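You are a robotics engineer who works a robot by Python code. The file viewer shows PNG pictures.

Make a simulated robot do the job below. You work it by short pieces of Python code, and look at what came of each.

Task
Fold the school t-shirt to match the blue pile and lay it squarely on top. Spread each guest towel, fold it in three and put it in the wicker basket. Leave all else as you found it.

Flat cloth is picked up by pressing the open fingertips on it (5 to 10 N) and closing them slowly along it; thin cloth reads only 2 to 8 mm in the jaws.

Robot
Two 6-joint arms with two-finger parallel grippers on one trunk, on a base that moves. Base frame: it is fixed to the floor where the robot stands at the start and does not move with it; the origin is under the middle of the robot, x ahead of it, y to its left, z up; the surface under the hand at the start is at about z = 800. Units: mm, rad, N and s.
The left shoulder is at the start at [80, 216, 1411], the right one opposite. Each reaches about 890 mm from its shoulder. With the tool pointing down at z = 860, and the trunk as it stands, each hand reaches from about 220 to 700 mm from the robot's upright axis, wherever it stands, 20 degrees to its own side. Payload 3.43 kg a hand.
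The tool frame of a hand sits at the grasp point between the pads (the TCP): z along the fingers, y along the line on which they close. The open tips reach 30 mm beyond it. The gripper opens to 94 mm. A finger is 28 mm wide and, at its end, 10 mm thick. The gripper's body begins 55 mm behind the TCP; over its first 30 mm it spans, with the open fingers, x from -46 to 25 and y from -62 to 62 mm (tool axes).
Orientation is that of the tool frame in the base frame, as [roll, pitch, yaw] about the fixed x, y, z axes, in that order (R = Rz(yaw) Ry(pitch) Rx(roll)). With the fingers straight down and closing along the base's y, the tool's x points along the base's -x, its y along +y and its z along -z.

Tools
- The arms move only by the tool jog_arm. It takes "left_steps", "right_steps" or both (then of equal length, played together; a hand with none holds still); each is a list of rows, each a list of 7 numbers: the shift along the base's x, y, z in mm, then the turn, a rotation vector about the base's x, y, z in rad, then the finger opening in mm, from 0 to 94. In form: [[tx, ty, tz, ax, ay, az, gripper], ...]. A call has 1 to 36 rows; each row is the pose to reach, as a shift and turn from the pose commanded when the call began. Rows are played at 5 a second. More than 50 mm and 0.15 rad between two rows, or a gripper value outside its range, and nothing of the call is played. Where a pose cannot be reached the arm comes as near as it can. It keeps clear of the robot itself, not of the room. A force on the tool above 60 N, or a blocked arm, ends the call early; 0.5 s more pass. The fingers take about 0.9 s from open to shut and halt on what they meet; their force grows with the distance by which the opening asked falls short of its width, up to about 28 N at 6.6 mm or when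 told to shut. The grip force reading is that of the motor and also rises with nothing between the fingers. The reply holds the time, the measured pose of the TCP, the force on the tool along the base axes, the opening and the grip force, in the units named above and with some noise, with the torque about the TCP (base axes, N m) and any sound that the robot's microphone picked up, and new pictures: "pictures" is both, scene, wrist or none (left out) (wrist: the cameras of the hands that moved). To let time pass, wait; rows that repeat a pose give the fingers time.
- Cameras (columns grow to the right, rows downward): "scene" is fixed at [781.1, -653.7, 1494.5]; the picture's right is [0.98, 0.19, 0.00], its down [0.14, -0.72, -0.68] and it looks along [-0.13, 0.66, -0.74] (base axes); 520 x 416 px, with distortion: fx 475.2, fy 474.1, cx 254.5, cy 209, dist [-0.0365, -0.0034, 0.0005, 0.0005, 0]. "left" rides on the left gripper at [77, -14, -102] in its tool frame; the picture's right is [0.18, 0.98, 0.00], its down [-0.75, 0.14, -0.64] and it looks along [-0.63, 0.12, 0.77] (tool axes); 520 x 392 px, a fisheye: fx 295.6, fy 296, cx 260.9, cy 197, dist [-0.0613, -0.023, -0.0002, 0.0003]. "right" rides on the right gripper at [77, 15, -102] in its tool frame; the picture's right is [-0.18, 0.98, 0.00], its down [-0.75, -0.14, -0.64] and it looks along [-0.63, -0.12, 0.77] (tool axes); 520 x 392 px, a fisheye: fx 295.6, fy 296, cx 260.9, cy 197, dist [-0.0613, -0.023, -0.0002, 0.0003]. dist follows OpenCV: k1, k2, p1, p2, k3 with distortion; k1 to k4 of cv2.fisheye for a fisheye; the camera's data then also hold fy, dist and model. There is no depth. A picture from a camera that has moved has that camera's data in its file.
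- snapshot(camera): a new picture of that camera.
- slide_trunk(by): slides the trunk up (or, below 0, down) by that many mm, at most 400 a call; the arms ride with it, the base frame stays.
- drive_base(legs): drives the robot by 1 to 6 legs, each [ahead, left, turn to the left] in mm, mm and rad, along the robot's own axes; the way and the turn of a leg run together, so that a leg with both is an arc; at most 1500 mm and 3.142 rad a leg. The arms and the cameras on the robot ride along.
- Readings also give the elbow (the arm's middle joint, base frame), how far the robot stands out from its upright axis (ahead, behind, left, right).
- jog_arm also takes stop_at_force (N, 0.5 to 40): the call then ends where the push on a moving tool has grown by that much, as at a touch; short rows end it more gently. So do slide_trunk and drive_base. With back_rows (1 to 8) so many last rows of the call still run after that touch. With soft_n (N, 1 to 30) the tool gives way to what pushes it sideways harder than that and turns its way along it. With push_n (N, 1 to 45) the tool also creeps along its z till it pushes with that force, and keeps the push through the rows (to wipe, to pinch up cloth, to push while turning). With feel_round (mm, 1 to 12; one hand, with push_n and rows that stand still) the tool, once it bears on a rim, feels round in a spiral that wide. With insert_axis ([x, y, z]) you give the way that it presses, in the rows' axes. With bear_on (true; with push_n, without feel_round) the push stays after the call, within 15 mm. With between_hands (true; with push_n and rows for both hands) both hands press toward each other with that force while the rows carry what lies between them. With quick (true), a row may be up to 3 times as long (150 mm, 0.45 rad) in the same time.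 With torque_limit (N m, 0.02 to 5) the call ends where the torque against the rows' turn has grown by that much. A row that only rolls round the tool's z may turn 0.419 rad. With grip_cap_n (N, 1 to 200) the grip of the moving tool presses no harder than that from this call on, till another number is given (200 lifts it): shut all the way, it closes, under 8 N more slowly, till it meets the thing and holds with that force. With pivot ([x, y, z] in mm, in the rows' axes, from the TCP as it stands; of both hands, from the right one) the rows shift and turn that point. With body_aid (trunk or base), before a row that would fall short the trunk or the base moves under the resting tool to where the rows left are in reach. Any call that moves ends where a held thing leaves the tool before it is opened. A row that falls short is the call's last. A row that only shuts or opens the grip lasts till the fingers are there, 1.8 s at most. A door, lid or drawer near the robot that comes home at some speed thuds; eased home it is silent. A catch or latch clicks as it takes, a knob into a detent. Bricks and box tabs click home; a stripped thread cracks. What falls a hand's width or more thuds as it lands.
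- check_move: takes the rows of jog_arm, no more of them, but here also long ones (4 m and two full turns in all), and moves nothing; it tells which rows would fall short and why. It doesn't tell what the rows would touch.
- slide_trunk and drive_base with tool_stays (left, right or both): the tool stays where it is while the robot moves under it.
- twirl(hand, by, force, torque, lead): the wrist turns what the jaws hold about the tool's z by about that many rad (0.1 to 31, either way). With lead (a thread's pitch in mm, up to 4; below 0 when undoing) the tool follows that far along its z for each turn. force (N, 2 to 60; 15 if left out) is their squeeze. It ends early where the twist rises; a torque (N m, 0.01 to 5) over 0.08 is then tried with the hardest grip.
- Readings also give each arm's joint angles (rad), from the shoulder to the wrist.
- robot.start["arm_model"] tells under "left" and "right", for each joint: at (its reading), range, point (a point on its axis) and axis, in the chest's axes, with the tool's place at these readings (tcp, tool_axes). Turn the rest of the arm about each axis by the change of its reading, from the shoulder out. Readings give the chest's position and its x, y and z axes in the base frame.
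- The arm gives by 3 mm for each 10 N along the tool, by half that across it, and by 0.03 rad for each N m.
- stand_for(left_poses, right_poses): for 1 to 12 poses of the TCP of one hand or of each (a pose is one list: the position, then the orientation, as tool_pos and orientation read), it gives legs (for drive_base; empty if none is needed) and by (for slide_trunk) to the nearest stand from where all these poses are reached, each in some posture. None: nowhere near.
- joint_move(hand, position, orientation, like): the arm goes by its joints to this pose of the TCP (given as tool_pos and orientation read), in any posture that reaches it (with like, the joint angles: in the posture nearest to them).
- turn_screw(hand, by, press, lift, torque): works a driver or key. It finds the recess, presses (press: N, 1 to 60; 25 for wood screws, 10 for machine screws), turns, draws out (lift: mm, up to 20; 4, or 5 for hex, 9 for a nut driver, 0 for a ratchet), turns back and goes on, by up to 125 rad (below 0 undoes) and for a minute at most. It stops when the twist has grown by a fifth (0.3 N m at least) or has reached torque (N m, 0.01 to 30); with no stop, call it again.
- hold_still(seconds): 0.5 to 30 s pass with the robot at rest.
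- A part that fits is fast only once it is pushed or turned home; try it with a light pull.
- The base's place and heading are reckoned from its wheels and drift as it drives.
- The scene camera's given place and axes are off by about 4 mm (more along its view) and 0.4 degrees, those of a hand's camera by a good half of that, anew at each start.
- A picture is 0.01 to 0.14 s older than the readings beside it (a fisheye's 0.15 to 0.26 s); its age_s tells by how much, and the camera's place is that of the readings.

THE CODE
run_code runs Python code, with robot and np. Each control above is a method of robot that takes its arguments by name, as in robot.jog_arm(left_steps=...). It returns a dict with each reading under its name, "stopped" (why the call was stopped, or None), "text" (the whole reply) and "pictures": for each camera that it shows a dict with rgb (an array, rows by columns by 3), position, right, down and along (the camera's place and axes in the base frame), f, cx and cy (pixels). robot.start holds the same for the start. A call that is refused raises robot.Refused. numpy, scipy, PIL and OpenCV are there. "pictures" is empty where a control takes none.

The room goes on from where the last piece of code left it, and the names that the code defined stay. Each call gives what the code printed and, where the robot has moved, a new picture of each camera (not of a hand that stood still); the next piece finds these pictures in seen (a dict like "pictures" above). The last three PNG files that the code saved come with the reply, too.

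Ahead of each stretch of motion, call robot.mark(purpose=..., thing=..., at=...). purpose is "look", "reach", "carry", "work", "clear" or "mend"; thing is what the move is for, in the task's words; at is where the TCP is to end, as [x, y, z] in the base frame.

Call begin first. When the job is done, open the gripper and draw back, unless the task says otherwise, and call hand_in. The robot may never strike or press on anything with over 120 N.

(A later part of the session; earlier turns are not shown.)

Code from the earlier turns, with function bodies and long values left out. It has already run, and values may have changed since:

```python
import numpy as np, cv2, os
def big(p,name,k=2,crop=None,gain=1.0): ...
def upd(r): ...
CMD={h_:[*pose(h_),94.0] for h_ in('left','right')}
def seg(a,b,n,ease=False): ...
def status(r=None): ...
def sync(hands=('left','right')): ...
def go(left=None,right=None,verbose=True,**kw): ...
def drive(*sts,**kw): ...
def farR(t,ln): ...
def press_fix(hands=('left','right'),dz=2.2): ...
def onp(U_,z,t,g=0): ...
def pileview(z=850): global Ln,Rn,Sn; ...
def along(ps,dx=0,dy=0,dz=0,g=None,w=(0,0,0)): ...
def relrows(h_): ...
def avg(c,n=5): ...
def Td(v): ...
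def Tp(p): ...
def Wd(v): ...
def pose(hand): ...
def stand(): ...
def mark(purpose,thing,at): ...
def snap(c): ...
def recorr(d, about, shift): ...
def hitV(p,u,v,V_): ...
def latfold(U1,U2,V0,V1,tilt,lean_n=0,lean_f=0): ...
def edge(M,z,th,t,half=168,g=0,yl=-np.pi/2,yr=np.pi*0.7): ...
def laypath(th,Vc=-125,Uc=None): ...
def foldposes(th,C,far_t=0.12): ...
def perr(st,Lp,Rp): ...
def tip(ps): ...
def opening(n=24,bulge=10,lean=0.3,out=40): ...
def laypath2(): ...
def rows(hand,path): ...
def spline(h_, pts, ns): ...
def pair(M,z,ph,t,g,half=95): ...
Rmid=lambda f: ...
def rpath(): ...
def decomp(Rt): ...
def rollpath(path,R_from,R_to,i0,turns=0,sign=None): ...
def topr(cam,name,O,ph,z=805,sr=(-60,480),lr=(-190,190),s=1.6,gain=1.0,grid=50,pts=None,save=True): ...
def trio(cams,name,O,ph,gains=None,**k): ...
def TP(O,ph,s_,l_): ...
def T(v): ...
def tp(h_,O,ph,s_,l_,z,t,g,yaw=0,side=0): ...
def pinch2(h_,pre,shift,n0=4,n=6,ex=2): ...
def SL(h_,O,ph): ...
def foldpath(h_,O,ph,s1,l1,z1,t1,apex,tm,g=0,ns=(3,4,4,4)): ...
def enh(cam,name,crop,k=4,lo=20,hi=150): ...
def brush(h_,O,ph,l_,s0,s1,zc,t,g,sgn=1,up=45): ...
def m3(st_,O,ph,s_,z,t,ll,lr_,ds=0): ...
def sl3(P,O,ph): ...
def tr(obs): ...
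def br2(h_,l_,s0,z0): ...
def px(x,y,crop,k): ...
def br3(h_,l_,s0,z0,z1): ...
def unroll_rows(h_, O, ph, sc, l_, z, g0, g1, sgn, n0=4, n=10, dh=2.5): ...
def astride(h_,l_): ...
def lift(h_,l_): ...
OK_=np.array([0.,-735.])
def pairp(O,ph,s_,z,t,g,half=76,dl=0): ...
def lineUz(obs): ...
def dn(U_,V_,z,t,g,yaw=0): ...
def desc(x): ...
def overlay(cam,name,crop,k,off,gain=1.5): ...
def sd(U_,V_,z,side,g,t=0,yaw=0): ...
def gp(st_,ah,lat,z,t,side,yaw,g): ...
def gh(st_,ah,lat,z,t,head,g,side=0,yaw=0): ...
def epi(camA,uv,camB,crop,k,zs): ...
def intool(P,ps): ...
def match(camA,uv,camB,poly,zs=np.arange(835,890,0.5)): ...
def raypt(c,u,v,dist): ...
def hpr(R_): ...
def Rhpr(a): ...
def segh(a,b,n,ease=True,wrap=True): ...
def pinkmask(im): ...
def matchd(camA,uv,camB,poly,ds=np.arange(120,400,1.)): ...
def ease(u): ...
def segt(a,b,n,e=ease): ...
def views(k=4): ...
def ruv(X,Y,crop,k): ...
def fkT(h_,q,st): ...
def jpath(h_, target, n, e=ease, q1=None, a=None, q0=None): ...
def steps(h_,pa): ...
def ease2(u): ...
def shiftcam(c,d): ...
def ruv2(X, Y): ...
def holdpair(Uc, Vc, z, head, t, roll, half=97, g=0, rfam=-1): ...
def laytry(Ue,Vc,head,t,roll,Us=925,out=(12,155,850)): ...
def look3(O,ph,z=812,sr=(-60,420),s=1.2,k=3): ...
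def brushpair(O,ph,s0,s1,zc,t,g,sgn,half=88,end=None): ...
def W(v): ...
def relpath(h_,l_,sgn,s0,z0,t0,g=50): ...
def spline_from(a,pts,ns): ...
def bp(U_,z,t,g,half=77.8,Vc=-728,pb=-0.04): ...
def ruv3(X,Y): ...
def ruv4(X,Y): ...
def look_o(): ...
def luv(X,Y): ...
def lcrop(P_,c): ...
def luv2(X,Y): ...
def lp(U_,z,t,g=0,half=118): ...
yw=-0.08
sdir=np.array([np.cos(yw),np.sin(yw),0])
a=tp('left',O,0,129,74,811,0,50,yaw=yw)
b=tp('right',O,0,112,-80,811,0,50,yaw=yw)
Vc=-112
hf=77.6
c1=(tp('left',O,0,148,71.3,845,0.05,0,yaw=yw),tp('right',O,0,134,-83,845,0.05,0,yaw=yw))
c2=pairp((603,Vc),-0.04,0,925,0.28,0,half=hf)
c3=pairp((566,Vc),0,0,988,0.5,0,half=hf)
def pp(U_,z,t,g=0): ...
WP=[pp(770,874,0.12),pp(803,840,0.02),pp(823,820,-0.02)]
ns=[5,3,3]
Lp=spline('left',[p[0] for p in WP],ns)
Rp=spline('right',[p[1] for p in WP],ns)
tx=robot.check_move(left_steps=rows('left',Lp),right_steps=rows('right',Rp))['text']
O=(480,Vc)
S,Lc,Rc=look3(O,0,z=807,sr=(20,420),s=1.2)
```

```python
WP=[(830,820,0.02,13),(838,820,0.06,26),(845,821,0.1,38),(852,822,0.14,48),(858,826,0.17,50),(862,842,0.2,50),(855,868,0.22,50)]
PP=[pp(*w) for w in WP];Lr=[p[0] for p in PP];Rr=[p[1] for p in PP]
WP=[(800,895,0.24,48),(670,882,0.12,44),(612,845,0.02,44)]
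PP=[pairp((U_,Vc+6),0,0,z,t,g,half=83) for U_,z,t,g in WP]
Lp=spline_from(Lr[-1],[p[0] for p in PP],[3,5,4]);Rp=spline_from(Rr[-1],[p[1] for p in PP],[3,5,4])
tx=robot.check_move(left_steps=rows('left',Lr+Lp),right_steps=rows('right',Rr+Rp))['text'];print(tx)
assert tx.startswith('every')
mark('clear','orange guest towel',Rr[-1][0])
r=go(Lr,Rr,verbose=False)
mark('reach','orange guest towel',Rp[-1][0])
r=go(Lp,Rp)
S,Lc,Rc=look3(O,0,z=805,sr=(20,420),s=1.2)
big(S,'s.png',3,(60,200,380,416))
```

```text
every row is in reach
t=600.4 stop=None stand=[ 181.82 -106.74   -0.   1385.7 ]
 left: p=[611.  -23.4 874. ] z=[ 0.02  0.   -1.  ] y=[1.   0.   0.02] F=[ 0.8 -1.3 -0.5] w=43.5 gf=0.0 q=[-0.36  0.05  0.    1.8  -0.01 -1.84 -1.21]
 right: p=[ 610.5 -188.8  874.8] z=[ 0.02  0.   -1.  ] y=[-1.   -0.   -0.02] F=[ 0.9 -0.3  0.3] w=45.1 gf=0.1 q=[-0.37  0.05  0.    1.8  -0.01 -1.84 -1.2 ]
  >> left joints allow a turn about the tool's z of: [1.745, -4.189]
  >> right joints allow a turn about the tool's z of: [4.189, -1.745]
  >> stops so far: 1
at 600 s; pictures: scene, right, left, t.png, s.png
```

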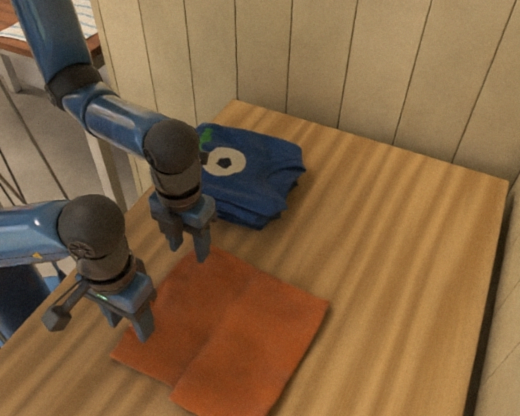

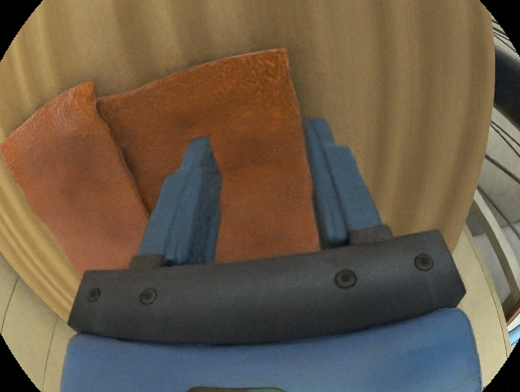

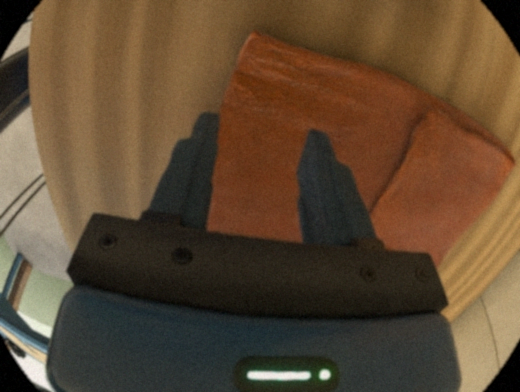

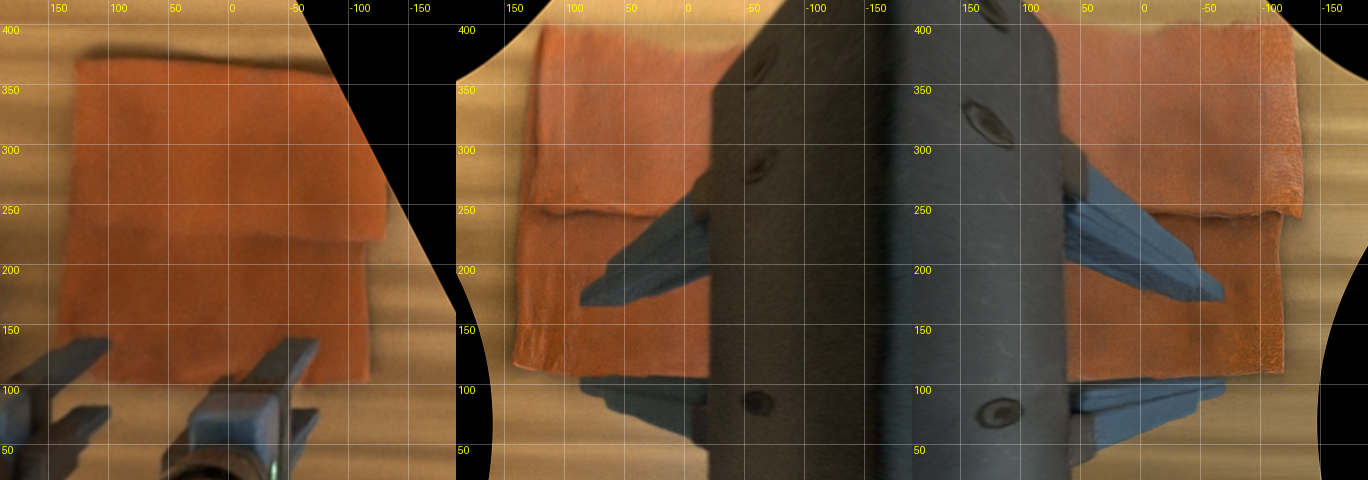

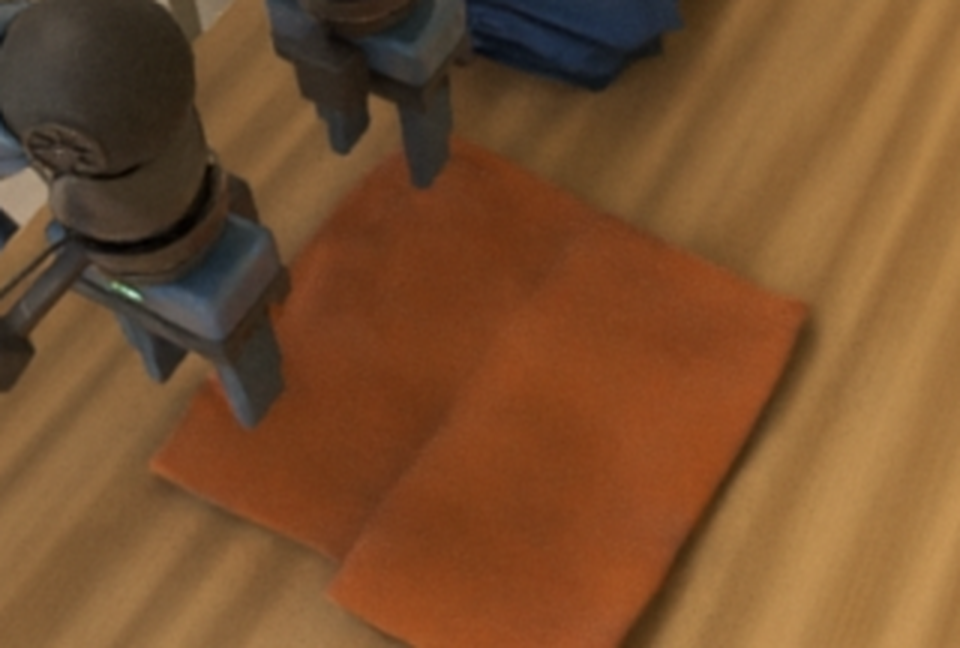

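```python
sdir=np.array([1.,0,0])
a=tp('left',O,0,142,95,811,0,44);b=tp('right',O,0,141,-73,811,0,44)
mark('reach','orange guest towel',b[0])
r=go(seg(CMD['left'],a,3,True),seg(CMD['right'],b,3,True),verbose=False)
mark('work','orange guest towel',b[0]+20*sdir)
r=go(pinch2('left',[0,0,0],20*sdir,n0=6),pinch2('right',[0,0,0],20*sdir,n0=6),push_n=7)
press_fix()
print(SL('left',O,0),SL('right',O,0))
```

```text
t=604.5 stop=None stand=[ 181.82 -106.74   -0.   1385.7 ]
 left: p=[640.8 -17.5 834.4] z=[-0.01  0.   -1.  ] y=[ 1.    0.   -0.01] F=[ 0.5 -0.1  8.4] w=4.8 gf=28.1 q=[-0.32  0.13  0.    1.58 -0.   -1.72 -1.25]
 right: p=[ 639.4 -184.5  834. ] z=[-0.  0. -1.] y=[-1.  0.  0.] F=[-3.6 -1.2  5.7] w=4.6 gf=28.2 q=[-0.35  0.13  0.    1.57  0.   -1.71 -1.22]
  >> left joints allow a turn about the tool's z of: [1.745, -4.189]
  >> right joints allow a turn about the tool's z of: [4.189, -1.745]
  >> stops so far: 1
[160.61771374  94.62183678 802.20095735] [159.40889096 -72.45485787 801.80006707]
at 605 s; pictures: scene, right, left
```

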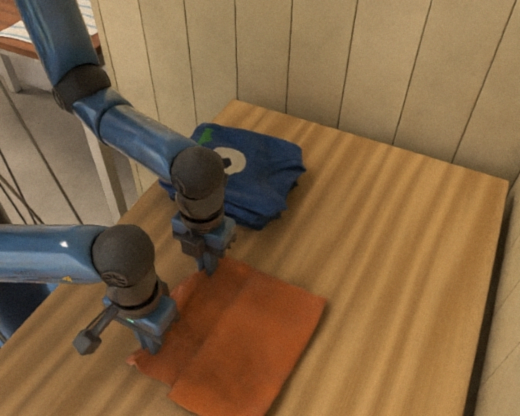

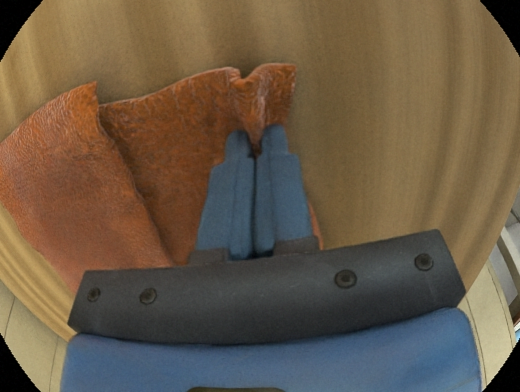

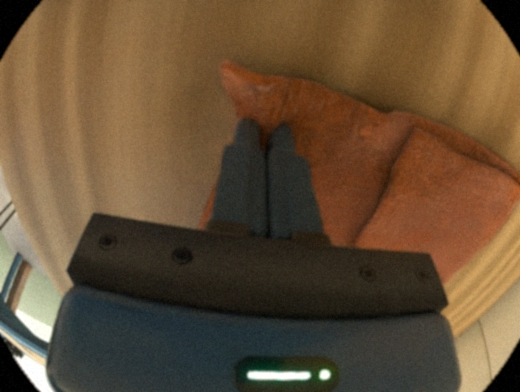

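```python
Lp=foldpath('left',O,0,305,88,826,-0.03,876,0.03);Rp=foldpath('right',O,0,301,-79,826,-0.03,876,0.03)
tx=robot.check_move(left_steps=rows('left',Lp),right_steps=rows('right',Rp))['text'];print(tx)
assert tx.startswith('every')
mark('work','orange guest towel',Rp[-1][0])
r=go(Lp,Rp)
S,Lc,Rc=look3(O,0,z=810,sr=(140,440),s=1.25)
```

```text
every row is in reach
t=608.0 stop=None stand=[ 181.82 -106.74   -0.   1385.7 ]
 left: p=[786.2 -24.1 856. ] z=[-0.03  0.   -1.  ] y=[ 1.   -0.   -0.03] F=[ 0.3 -1.   0.8] w=4.6 gf=28.2 q=[-0.24  0.58  0.    0.97  0.   -1.58 -1.33]
 right: p=[ 782.8 -191.5  855. ] z=[-0.03  0.   -1.  ] y=[-1.   -0.    0.03] F=[-0.6  0.4  0.6] w=4.6 gf=27.5 q=[-0.24  0.57  0.    0.99  0.01 -1.58 -1.33]
  >> left joints allow a turn about the tool's z of: [1.571, -4.189]
  >> right joints allow a turn about the tool's z of: [4.189, -1.571]
  >> stops so far: 1
at 608 s; pictures: scene, right, left, t.png
```

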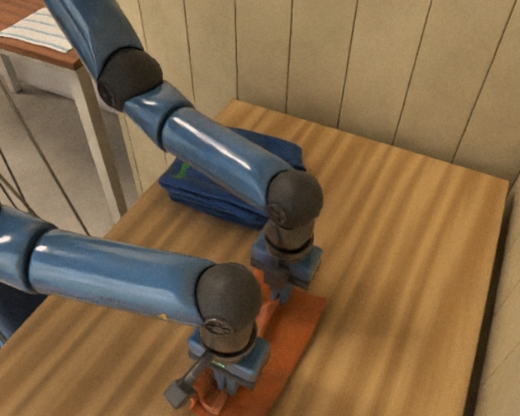

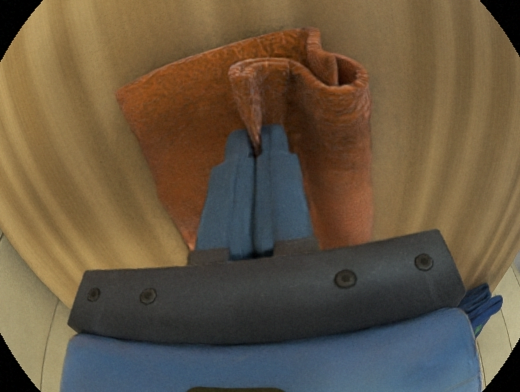

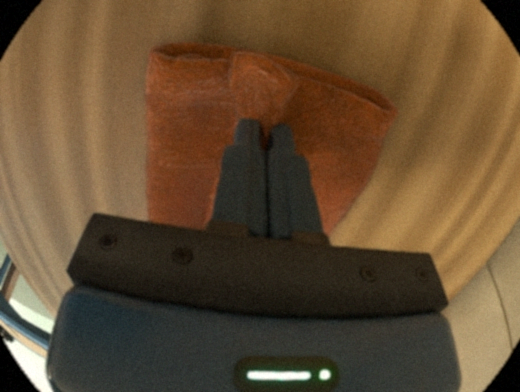

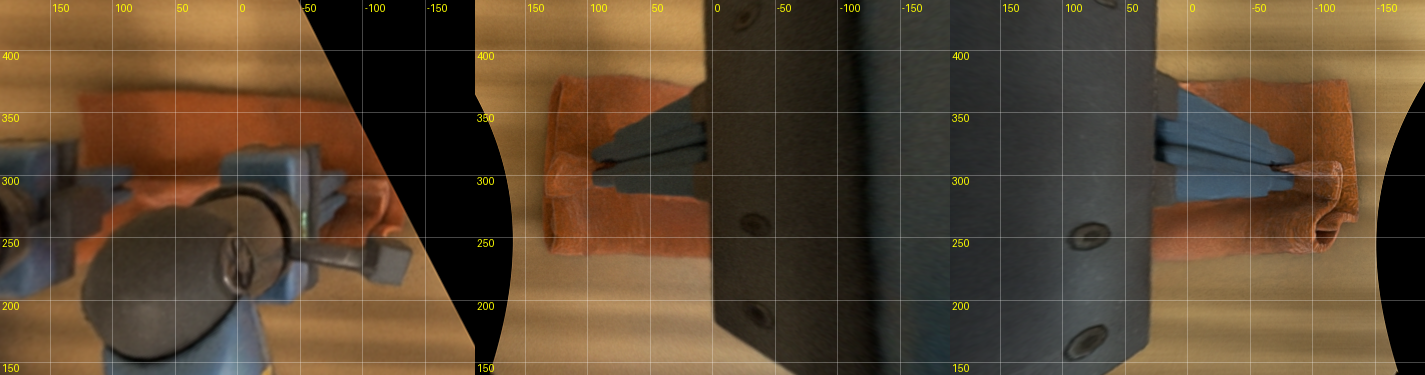

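```python
Lc=avg('left',6);Rc=avg('right',6);S=avg('scene',4)
big(Rc,'r.png',6,(210,10,390,170),1.6);big(Lc,'l.png',6,(130,20,310,180),2.0);big(S,'s.png',7,(160,330,290,416),1.4)
```

```text
at 608 s; pictures: r.png, l.png, s.png
```

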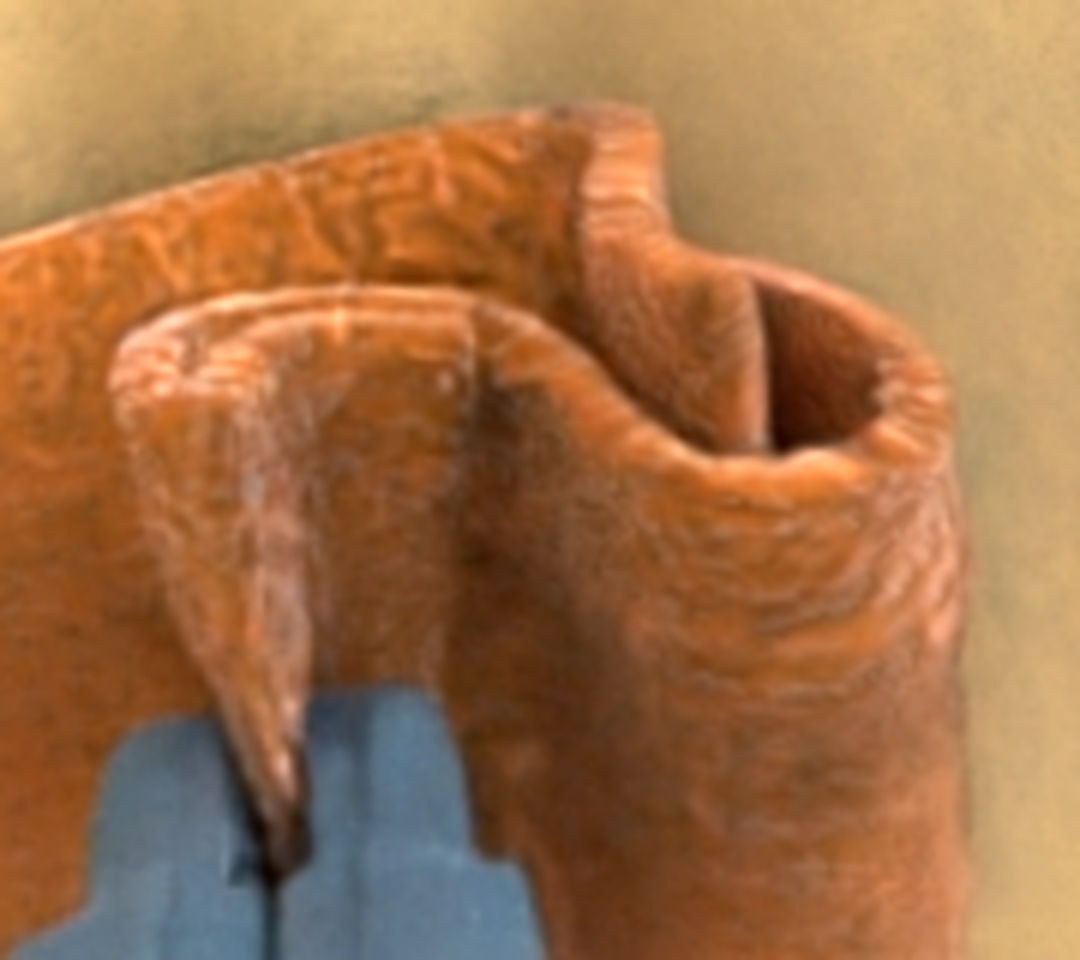

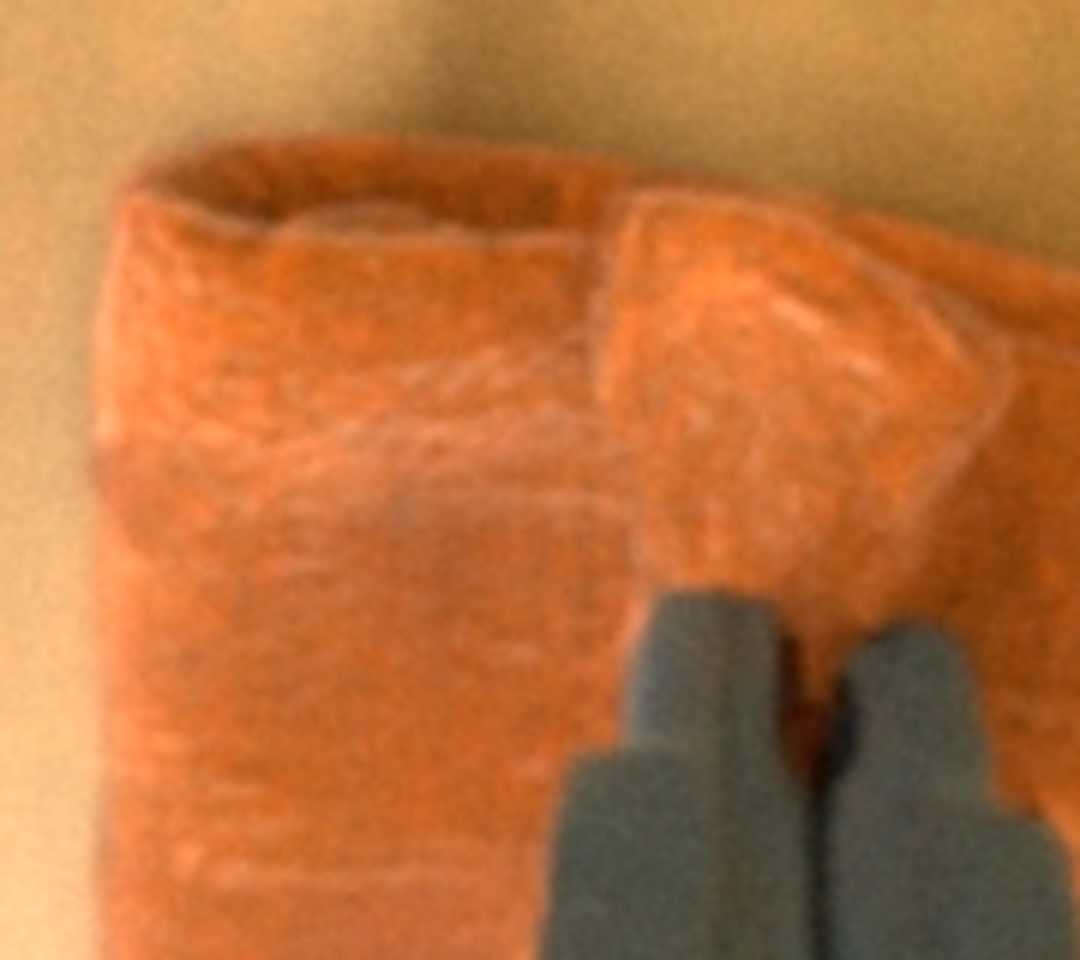

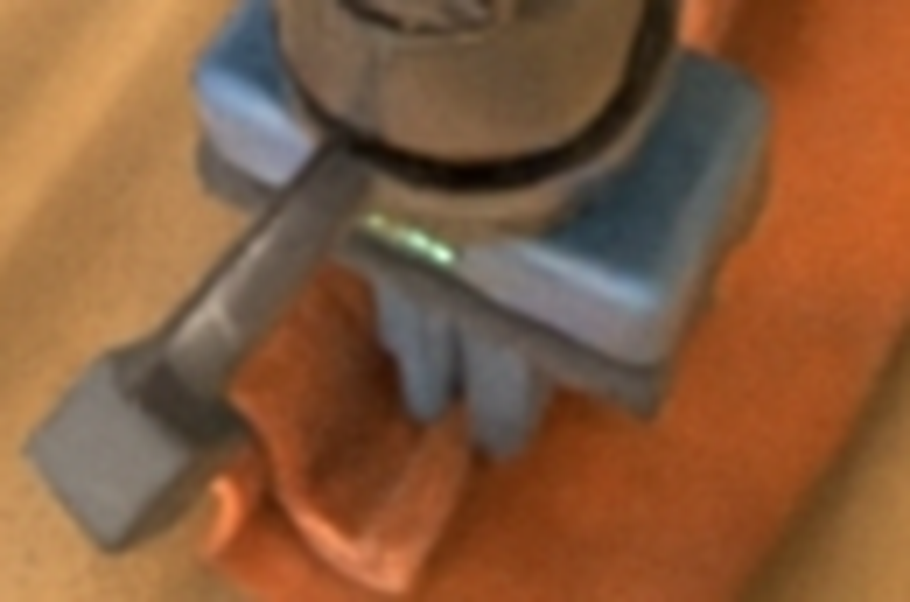

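```python
Lr=[tp('left',O,0,305+28*u,88,826+4*u,-0.03+0.06*u,44*u) for u in (0.25,0.5,0.75,1,1)];Rr=[tp('right',O,0,301+28*u,-79,826+4*u,-0.03+0.06*u,44*u) for u in (0.25,0.5,0.75,1,1)]
WP=[(340,864,0.08,48),(298,882,0.12,54),(250,852,0.14,60)]
Lp=spline_from(Lr[-1],[tp('left',O,0,s_,82,z,t,g) for s_,z,t,g in WP],[2,3,3]);Rp=spline_from(Rr[-1],[tp('right',O,0,s_,-74,z,t,g) for s_,z,t,g in WP],[2,3,3])
tx=robot.check_move(left_steps=rows('left',Lr+Lp),right_steps=rows('right',Rr+Rp))['text'];print(tx)
assert tx.startswith('every')
mark('clear','orange guest towel',Rp[1][0])
r=go(Lr+Lp[:2],Rr+Rp[:2],verbose=False)
mark('reach','orange guest towel',Rp[-1][0])
r=go(Lp[2:],Rp[2:])
S,Lc,Rc=look3(O,0,z=813,sr=(140,440),s=1.25)
big(Rc,'r.png',3,(40,20,380,260),1.4);big(Lc,'l.png',3,(160,10,500,240),1.8)
```

```text
every row is in reach
t=612.2 stop=None stand=[ 181.82 -106.74   -0.   1385.7 ]
 left: p=[726.3 -29.3 881.4] z=[ 0.14  0.   -0.99] y=[ 0.99 -0.    0.14] F=[ 1.4 -0.6  1.3] w=61.0 gf=0.0 q=[-0.3   0.3   0.    1.5  -0.04 -1.66 -1.28]
 right: p=[ 726.5 -186.8  880.4] z=[ 0.14  0.   -0.99] y=[-0.99 -0.   -0.14] F=[ 0.4 -1.2  1.9] w=60.1 gf=0.1 q=[-0.3   0.29  0.    1.5  -0.04 -1.66 -1.28]
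  >> left joints allow a turn about the tool's z of: [1.745, -4.189]
  >> right joints allow a turn about the tool's z of: [4.189, -1.571]
  >> stops so far: 1
at 612 s; pictures: scene, right, left, t.png, r.png, l.png
```

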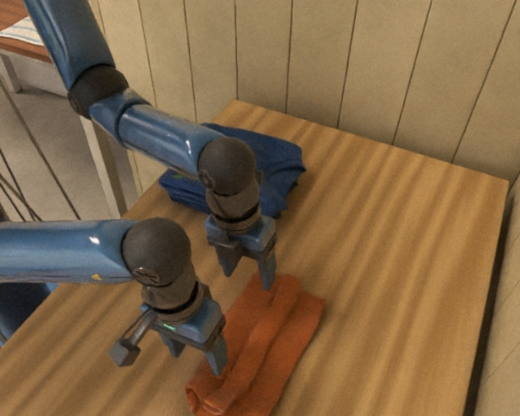

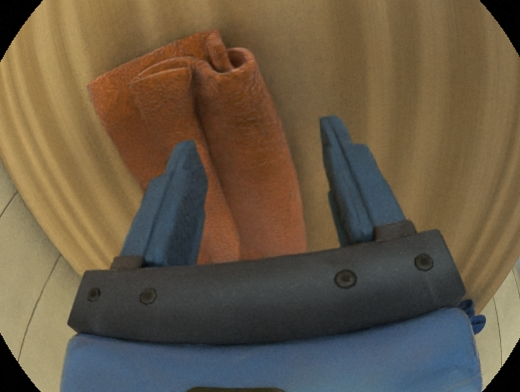

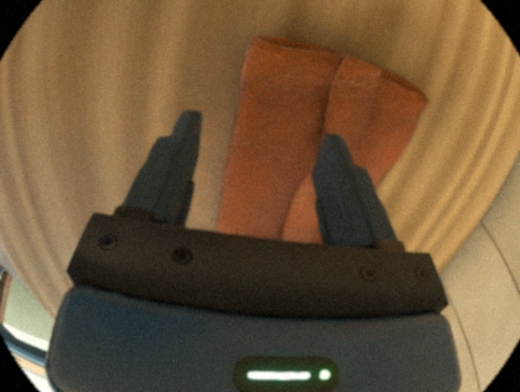

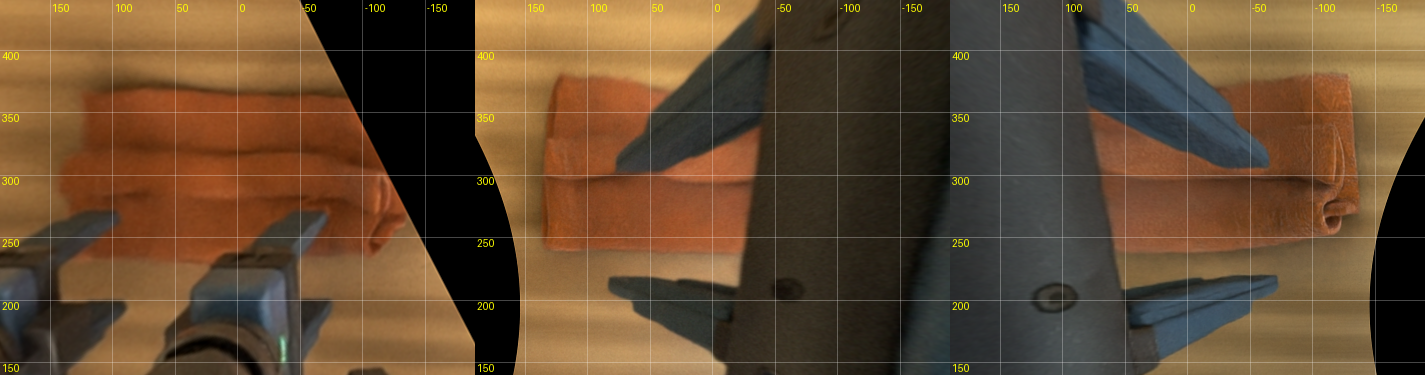

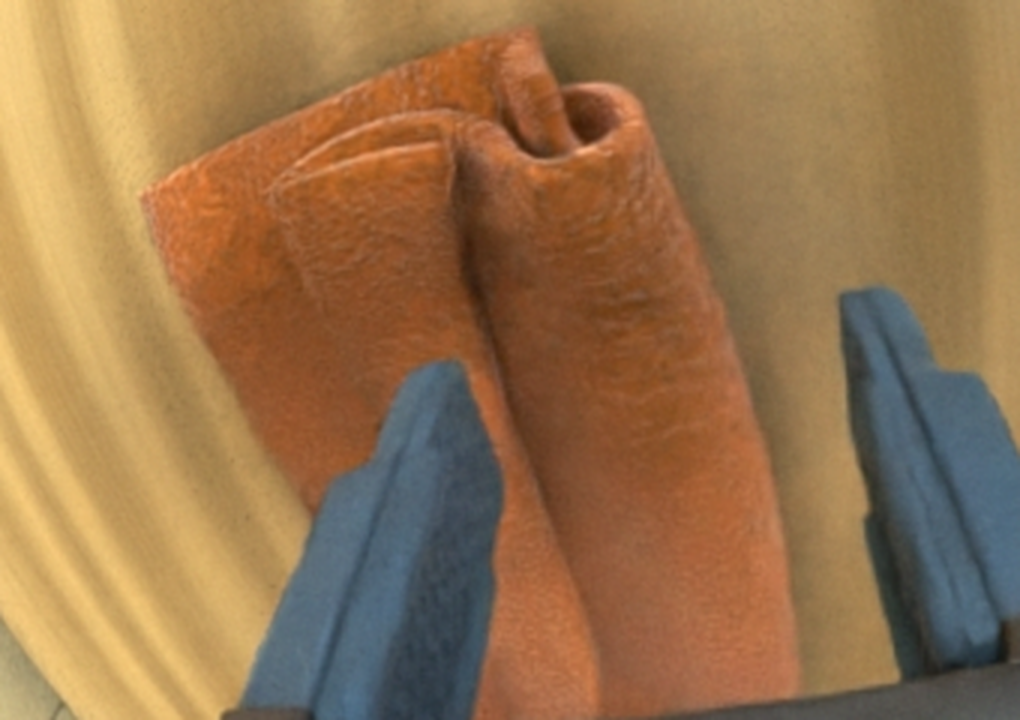

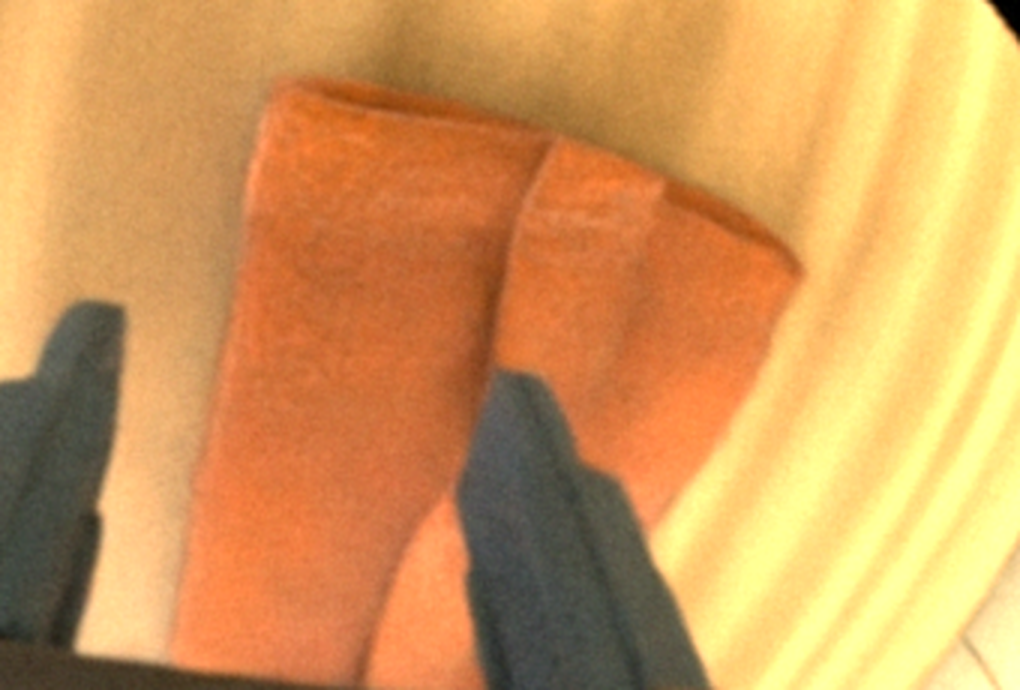

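```python
a=tp('left',O,0,252,82,817,0.14,60);b=tp('right',O,0,255,-74,817,0.14,60)
mark('reach','orange guest towel',b[0])
r=go(seg(CMD['left'],a,3,True),seg(CMD['right'],b,3,True),verbose=False)
r=go(pinch2('left',[0,0,0],25*sdir,n0=7,n=7),pinch2('right',[0,0,0],25*sdir,n0=7,n=7),push_n=6)
press_fix()
print(SL('left',O,0),SL('right',O,0))
S,Lc,Rc=look3(O,0,z=813,sr=(140,440),s=1.25)
big(Rc,'r.png',3,(40,20,380,260),1.4);big(Lc,'l.png',3,(160,10,500,240),1.8)
```

```text
t=616.7 stop=None stand=[ 181.82 -106.74   -0.   1385.7 ]
 left: p=[753.  -30.2 840.1] z=[ 0.15 -0.   -0.99] y=[ 0.99 -0.01  0.15] F=[-0.7 -1.6  4.1] w=12.0 gf=26.5 q=[-0.29  0.37  0.    1.26 -0.04 -1.49 -1.29]
 right: p=[ 756.8 -185.9  840.2] z=[ 0.14 -0.   -0.99] y=[-0.99 -0.01 -0.14] F=[-2.6  2.2  5.8] w=12.6 gf=26.5 q=[-0.29  0.38  0.    1.24 -0.04 -1.49 -1.29]
  >> left joints allow a turn about the tool's z of: [1.571, -4.189]
  >> right joints allow a turn about the tool's z of: [4.189, -1.571]
  >> stops so far: 1
[277.73201197  81.75108632 808.24542402] [281.42034227 -73.92738175 808.3315369 ]
at 617 s; pictures: scene, right, left, t.png, r.png, l.png
```

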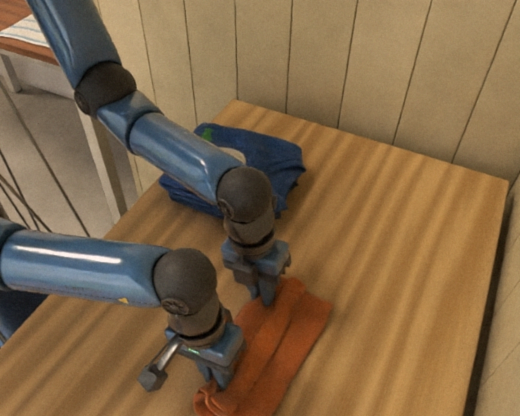

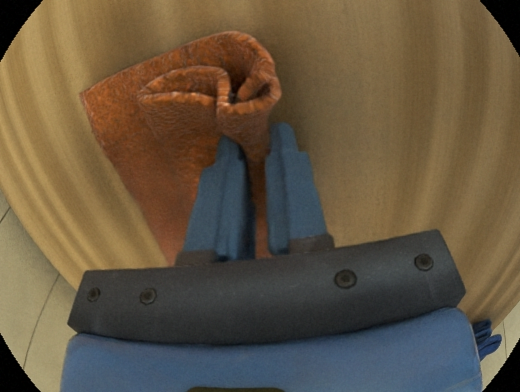

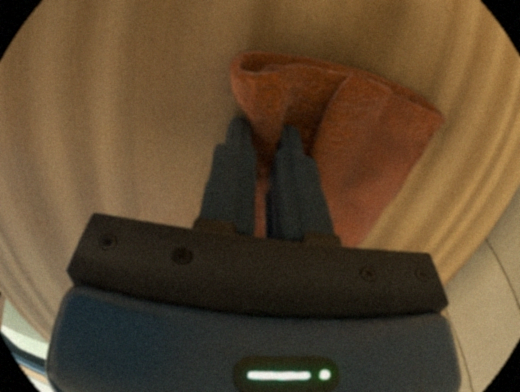

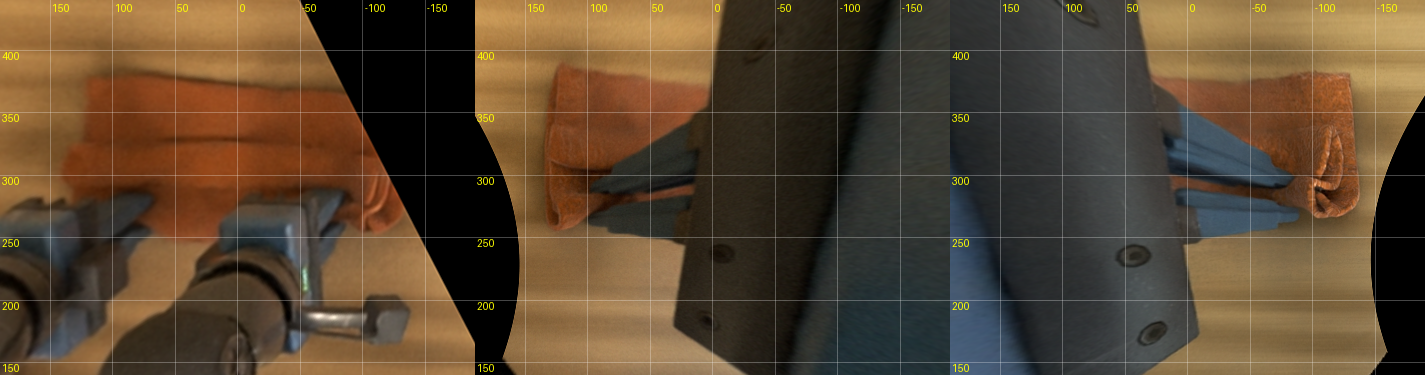

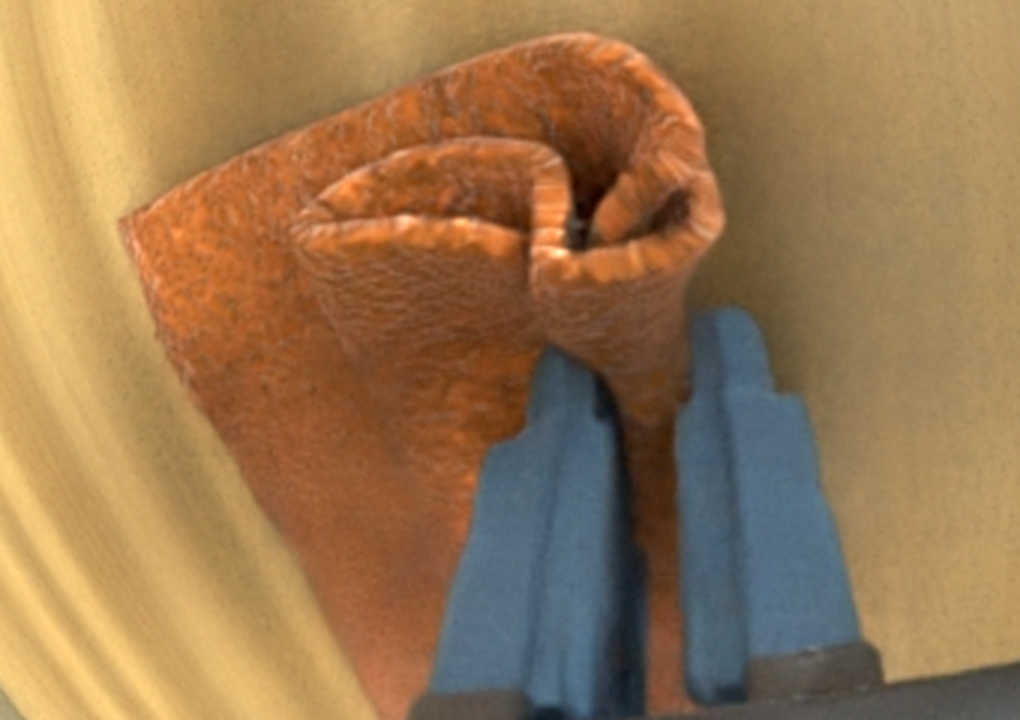

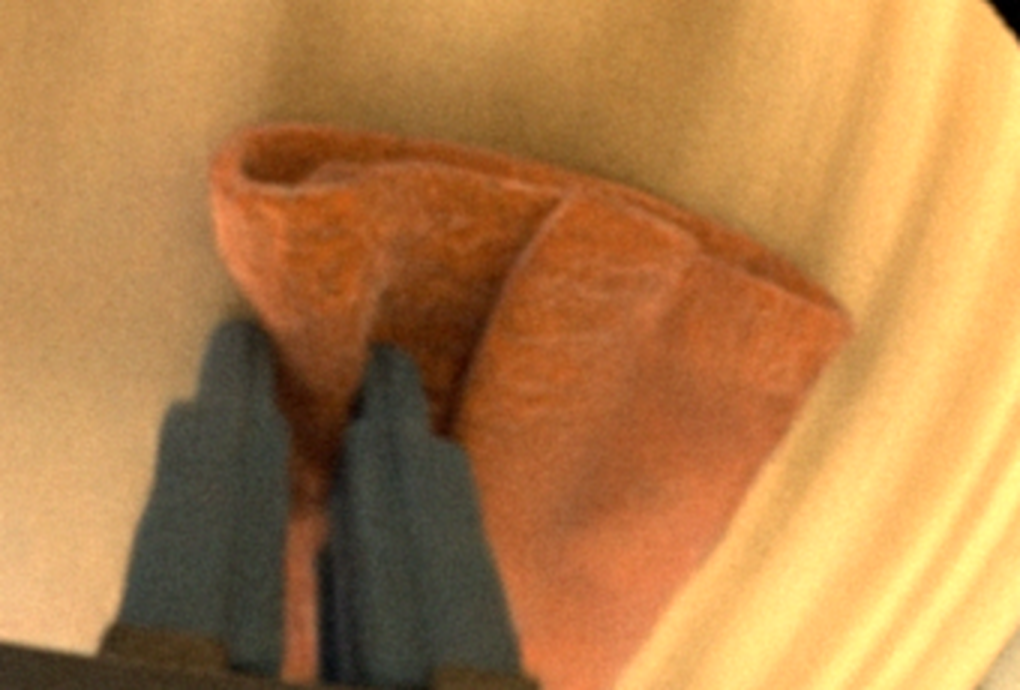

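```python
st=stand();Oc=(st[0],st[1]-3);half=77.9
c1=(tp('left',O,0,283,81.8,850,0.12,0),tp('right',O,0,286,-74,850,0.12,0))
c2=pairp(Oc,0.01,590,940,0.27,0,half=half)
c3=pairp(Oc,0,595,1035,0.57,0,half=half)
Lp=spline('left',[c1[0],c2[0],c3[0]],[3,4,5]);Rp=spline('right',[c1[1],c2[1],c3[1]],[3,4,5])
tx=robot.check_move(left_steps=rows('left',Lp),right_steps=rows('right',Rp))['text'];print(tx)
assert tx.startswith('every')
mark('carry','orange guest towel',Rp[-1][0])
r=go(Lp,Rp)
S=avg('scene',3);Lc=avg('left',3);Rc=avg('right',3)
big(S,'s.png',3,(120,150,400,416),1.2);big(Lc,'l.png',3,(120,0,380,240),gain=1.6);big(Rc,'r.png',3,(140,0,400,240),gain=1.3)
```

```text
every row is in reach
t=619.6 stop=None stand=[ 181.82 -106.74   -0.   1385.6 ]
 left: p=[ 761.   -31.  1060.6] z=[ 0.54  0.   -0.84] y=[0.84 0.01 0.54] F=[3.8 0.  0.6] w=9.9 gf=21.0 q=[-0.34  0.32  0.    1.96 -0.18 -1.74 -1.3 ]
 right: p=[ 761.  -188.2 1060.2] z=[ 0.54 -0.   -0.84] y=[-0.84  0.   -0.54] F=[ 0.3 -0.7 -1.1] w=12.3 gf=24.2 q=[-0.33  0.32  0.    1.96 -0.18 -1.74 -1.32]
  >> left joints allow a turn about the tool's z of: [1.571, -4.189]
  >> right joints allow a turn about the tool's z of: [4.189, -1.571]
  >> stops so far: 1
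at 620 s; pictures: scene, right, left, s.png, l.png, r.png
```

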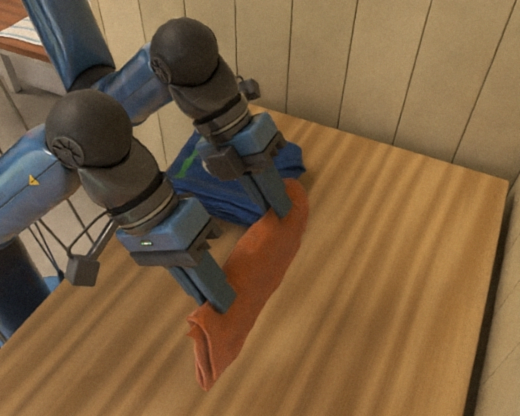

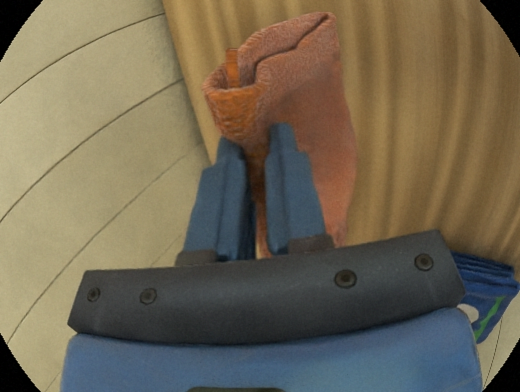

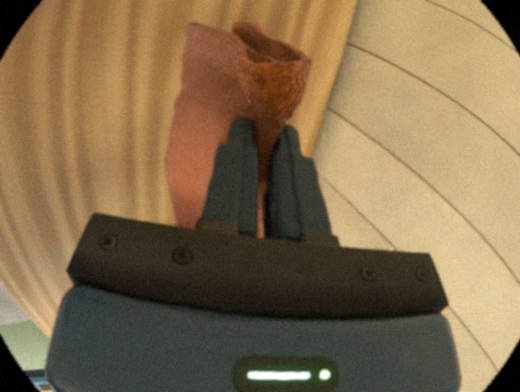

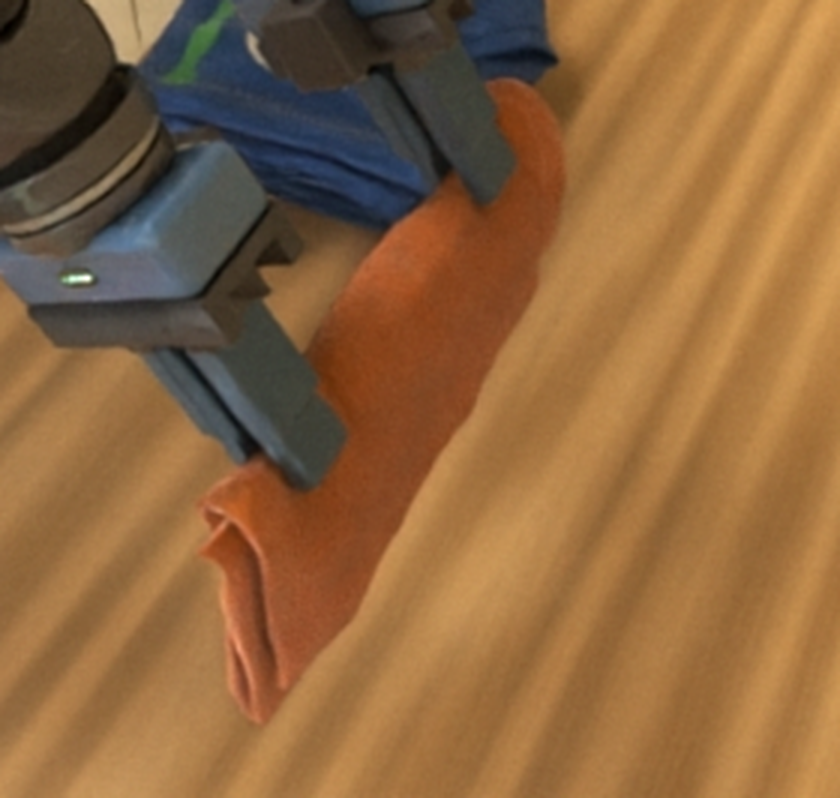

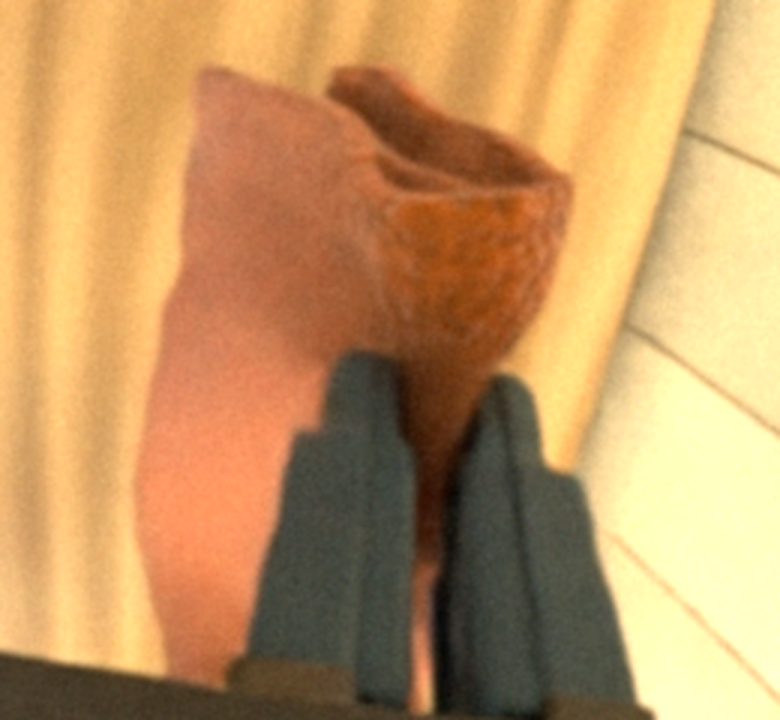

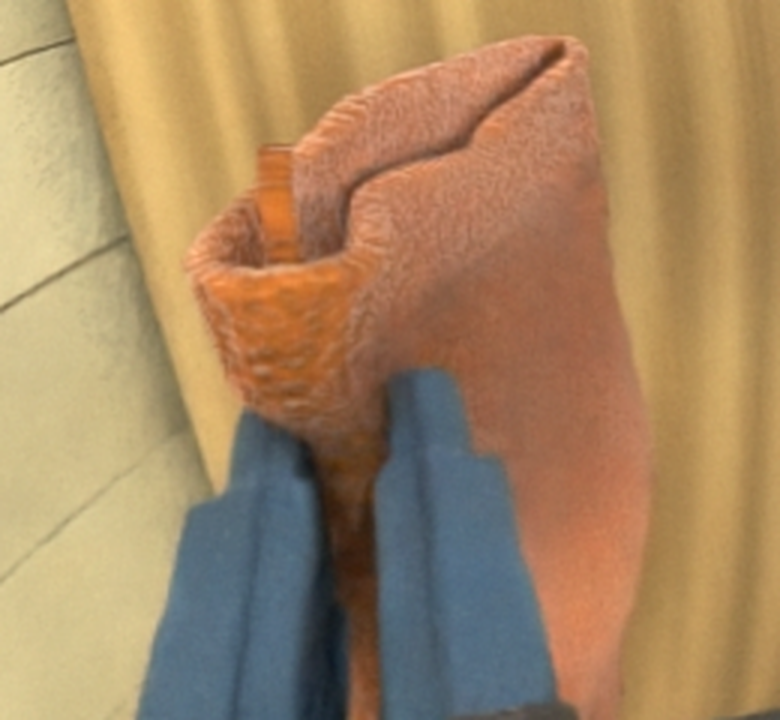

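```python
st=stand();goal=(181,-722,0,st[3])
mark('carry','orange guest towel',bp(913,870,0.33,0)[1][0])
r=drive(goal)
for h_ in CMD: CMD[h_][2]=0
Lc=avg('left',4);Rc=avg('right',4)
trio([Lc,Rc],'t.png',OK_,0,sr=(700,1120),lr=(-260,260),s=1.3,z=845,gains=[1.4,1.1])
```

```text
t=623.7 stop=None stand=[ 180.95 -723.37    0.   1385.7 ]
 left: p=[ 763.  -644.  1059.8] z=[ 0.53  0.   -0.85] y=[0.85 0.01 0.53] F=[ 2.7 -0.8 -0.9] w=9.9 gf=21.0 q=[-0.34  0.32  0.    1.96 -0.18 -1.74 -1.3 ]
 right: p=[ 763.2 -801.2 1059.5] z=[ 0.54 -0.   -0.84] y=[-0.84 -0.   -0.54] F=[ 0.6 -0.9  0.8] w=12.3 gf=24.6 q=[-0.33  0.32  0.    1.96 -0.18 -1.74 -1.32]
  >> stops so far: 1
at 624 s; pictures: scene, right, left, t.png
```

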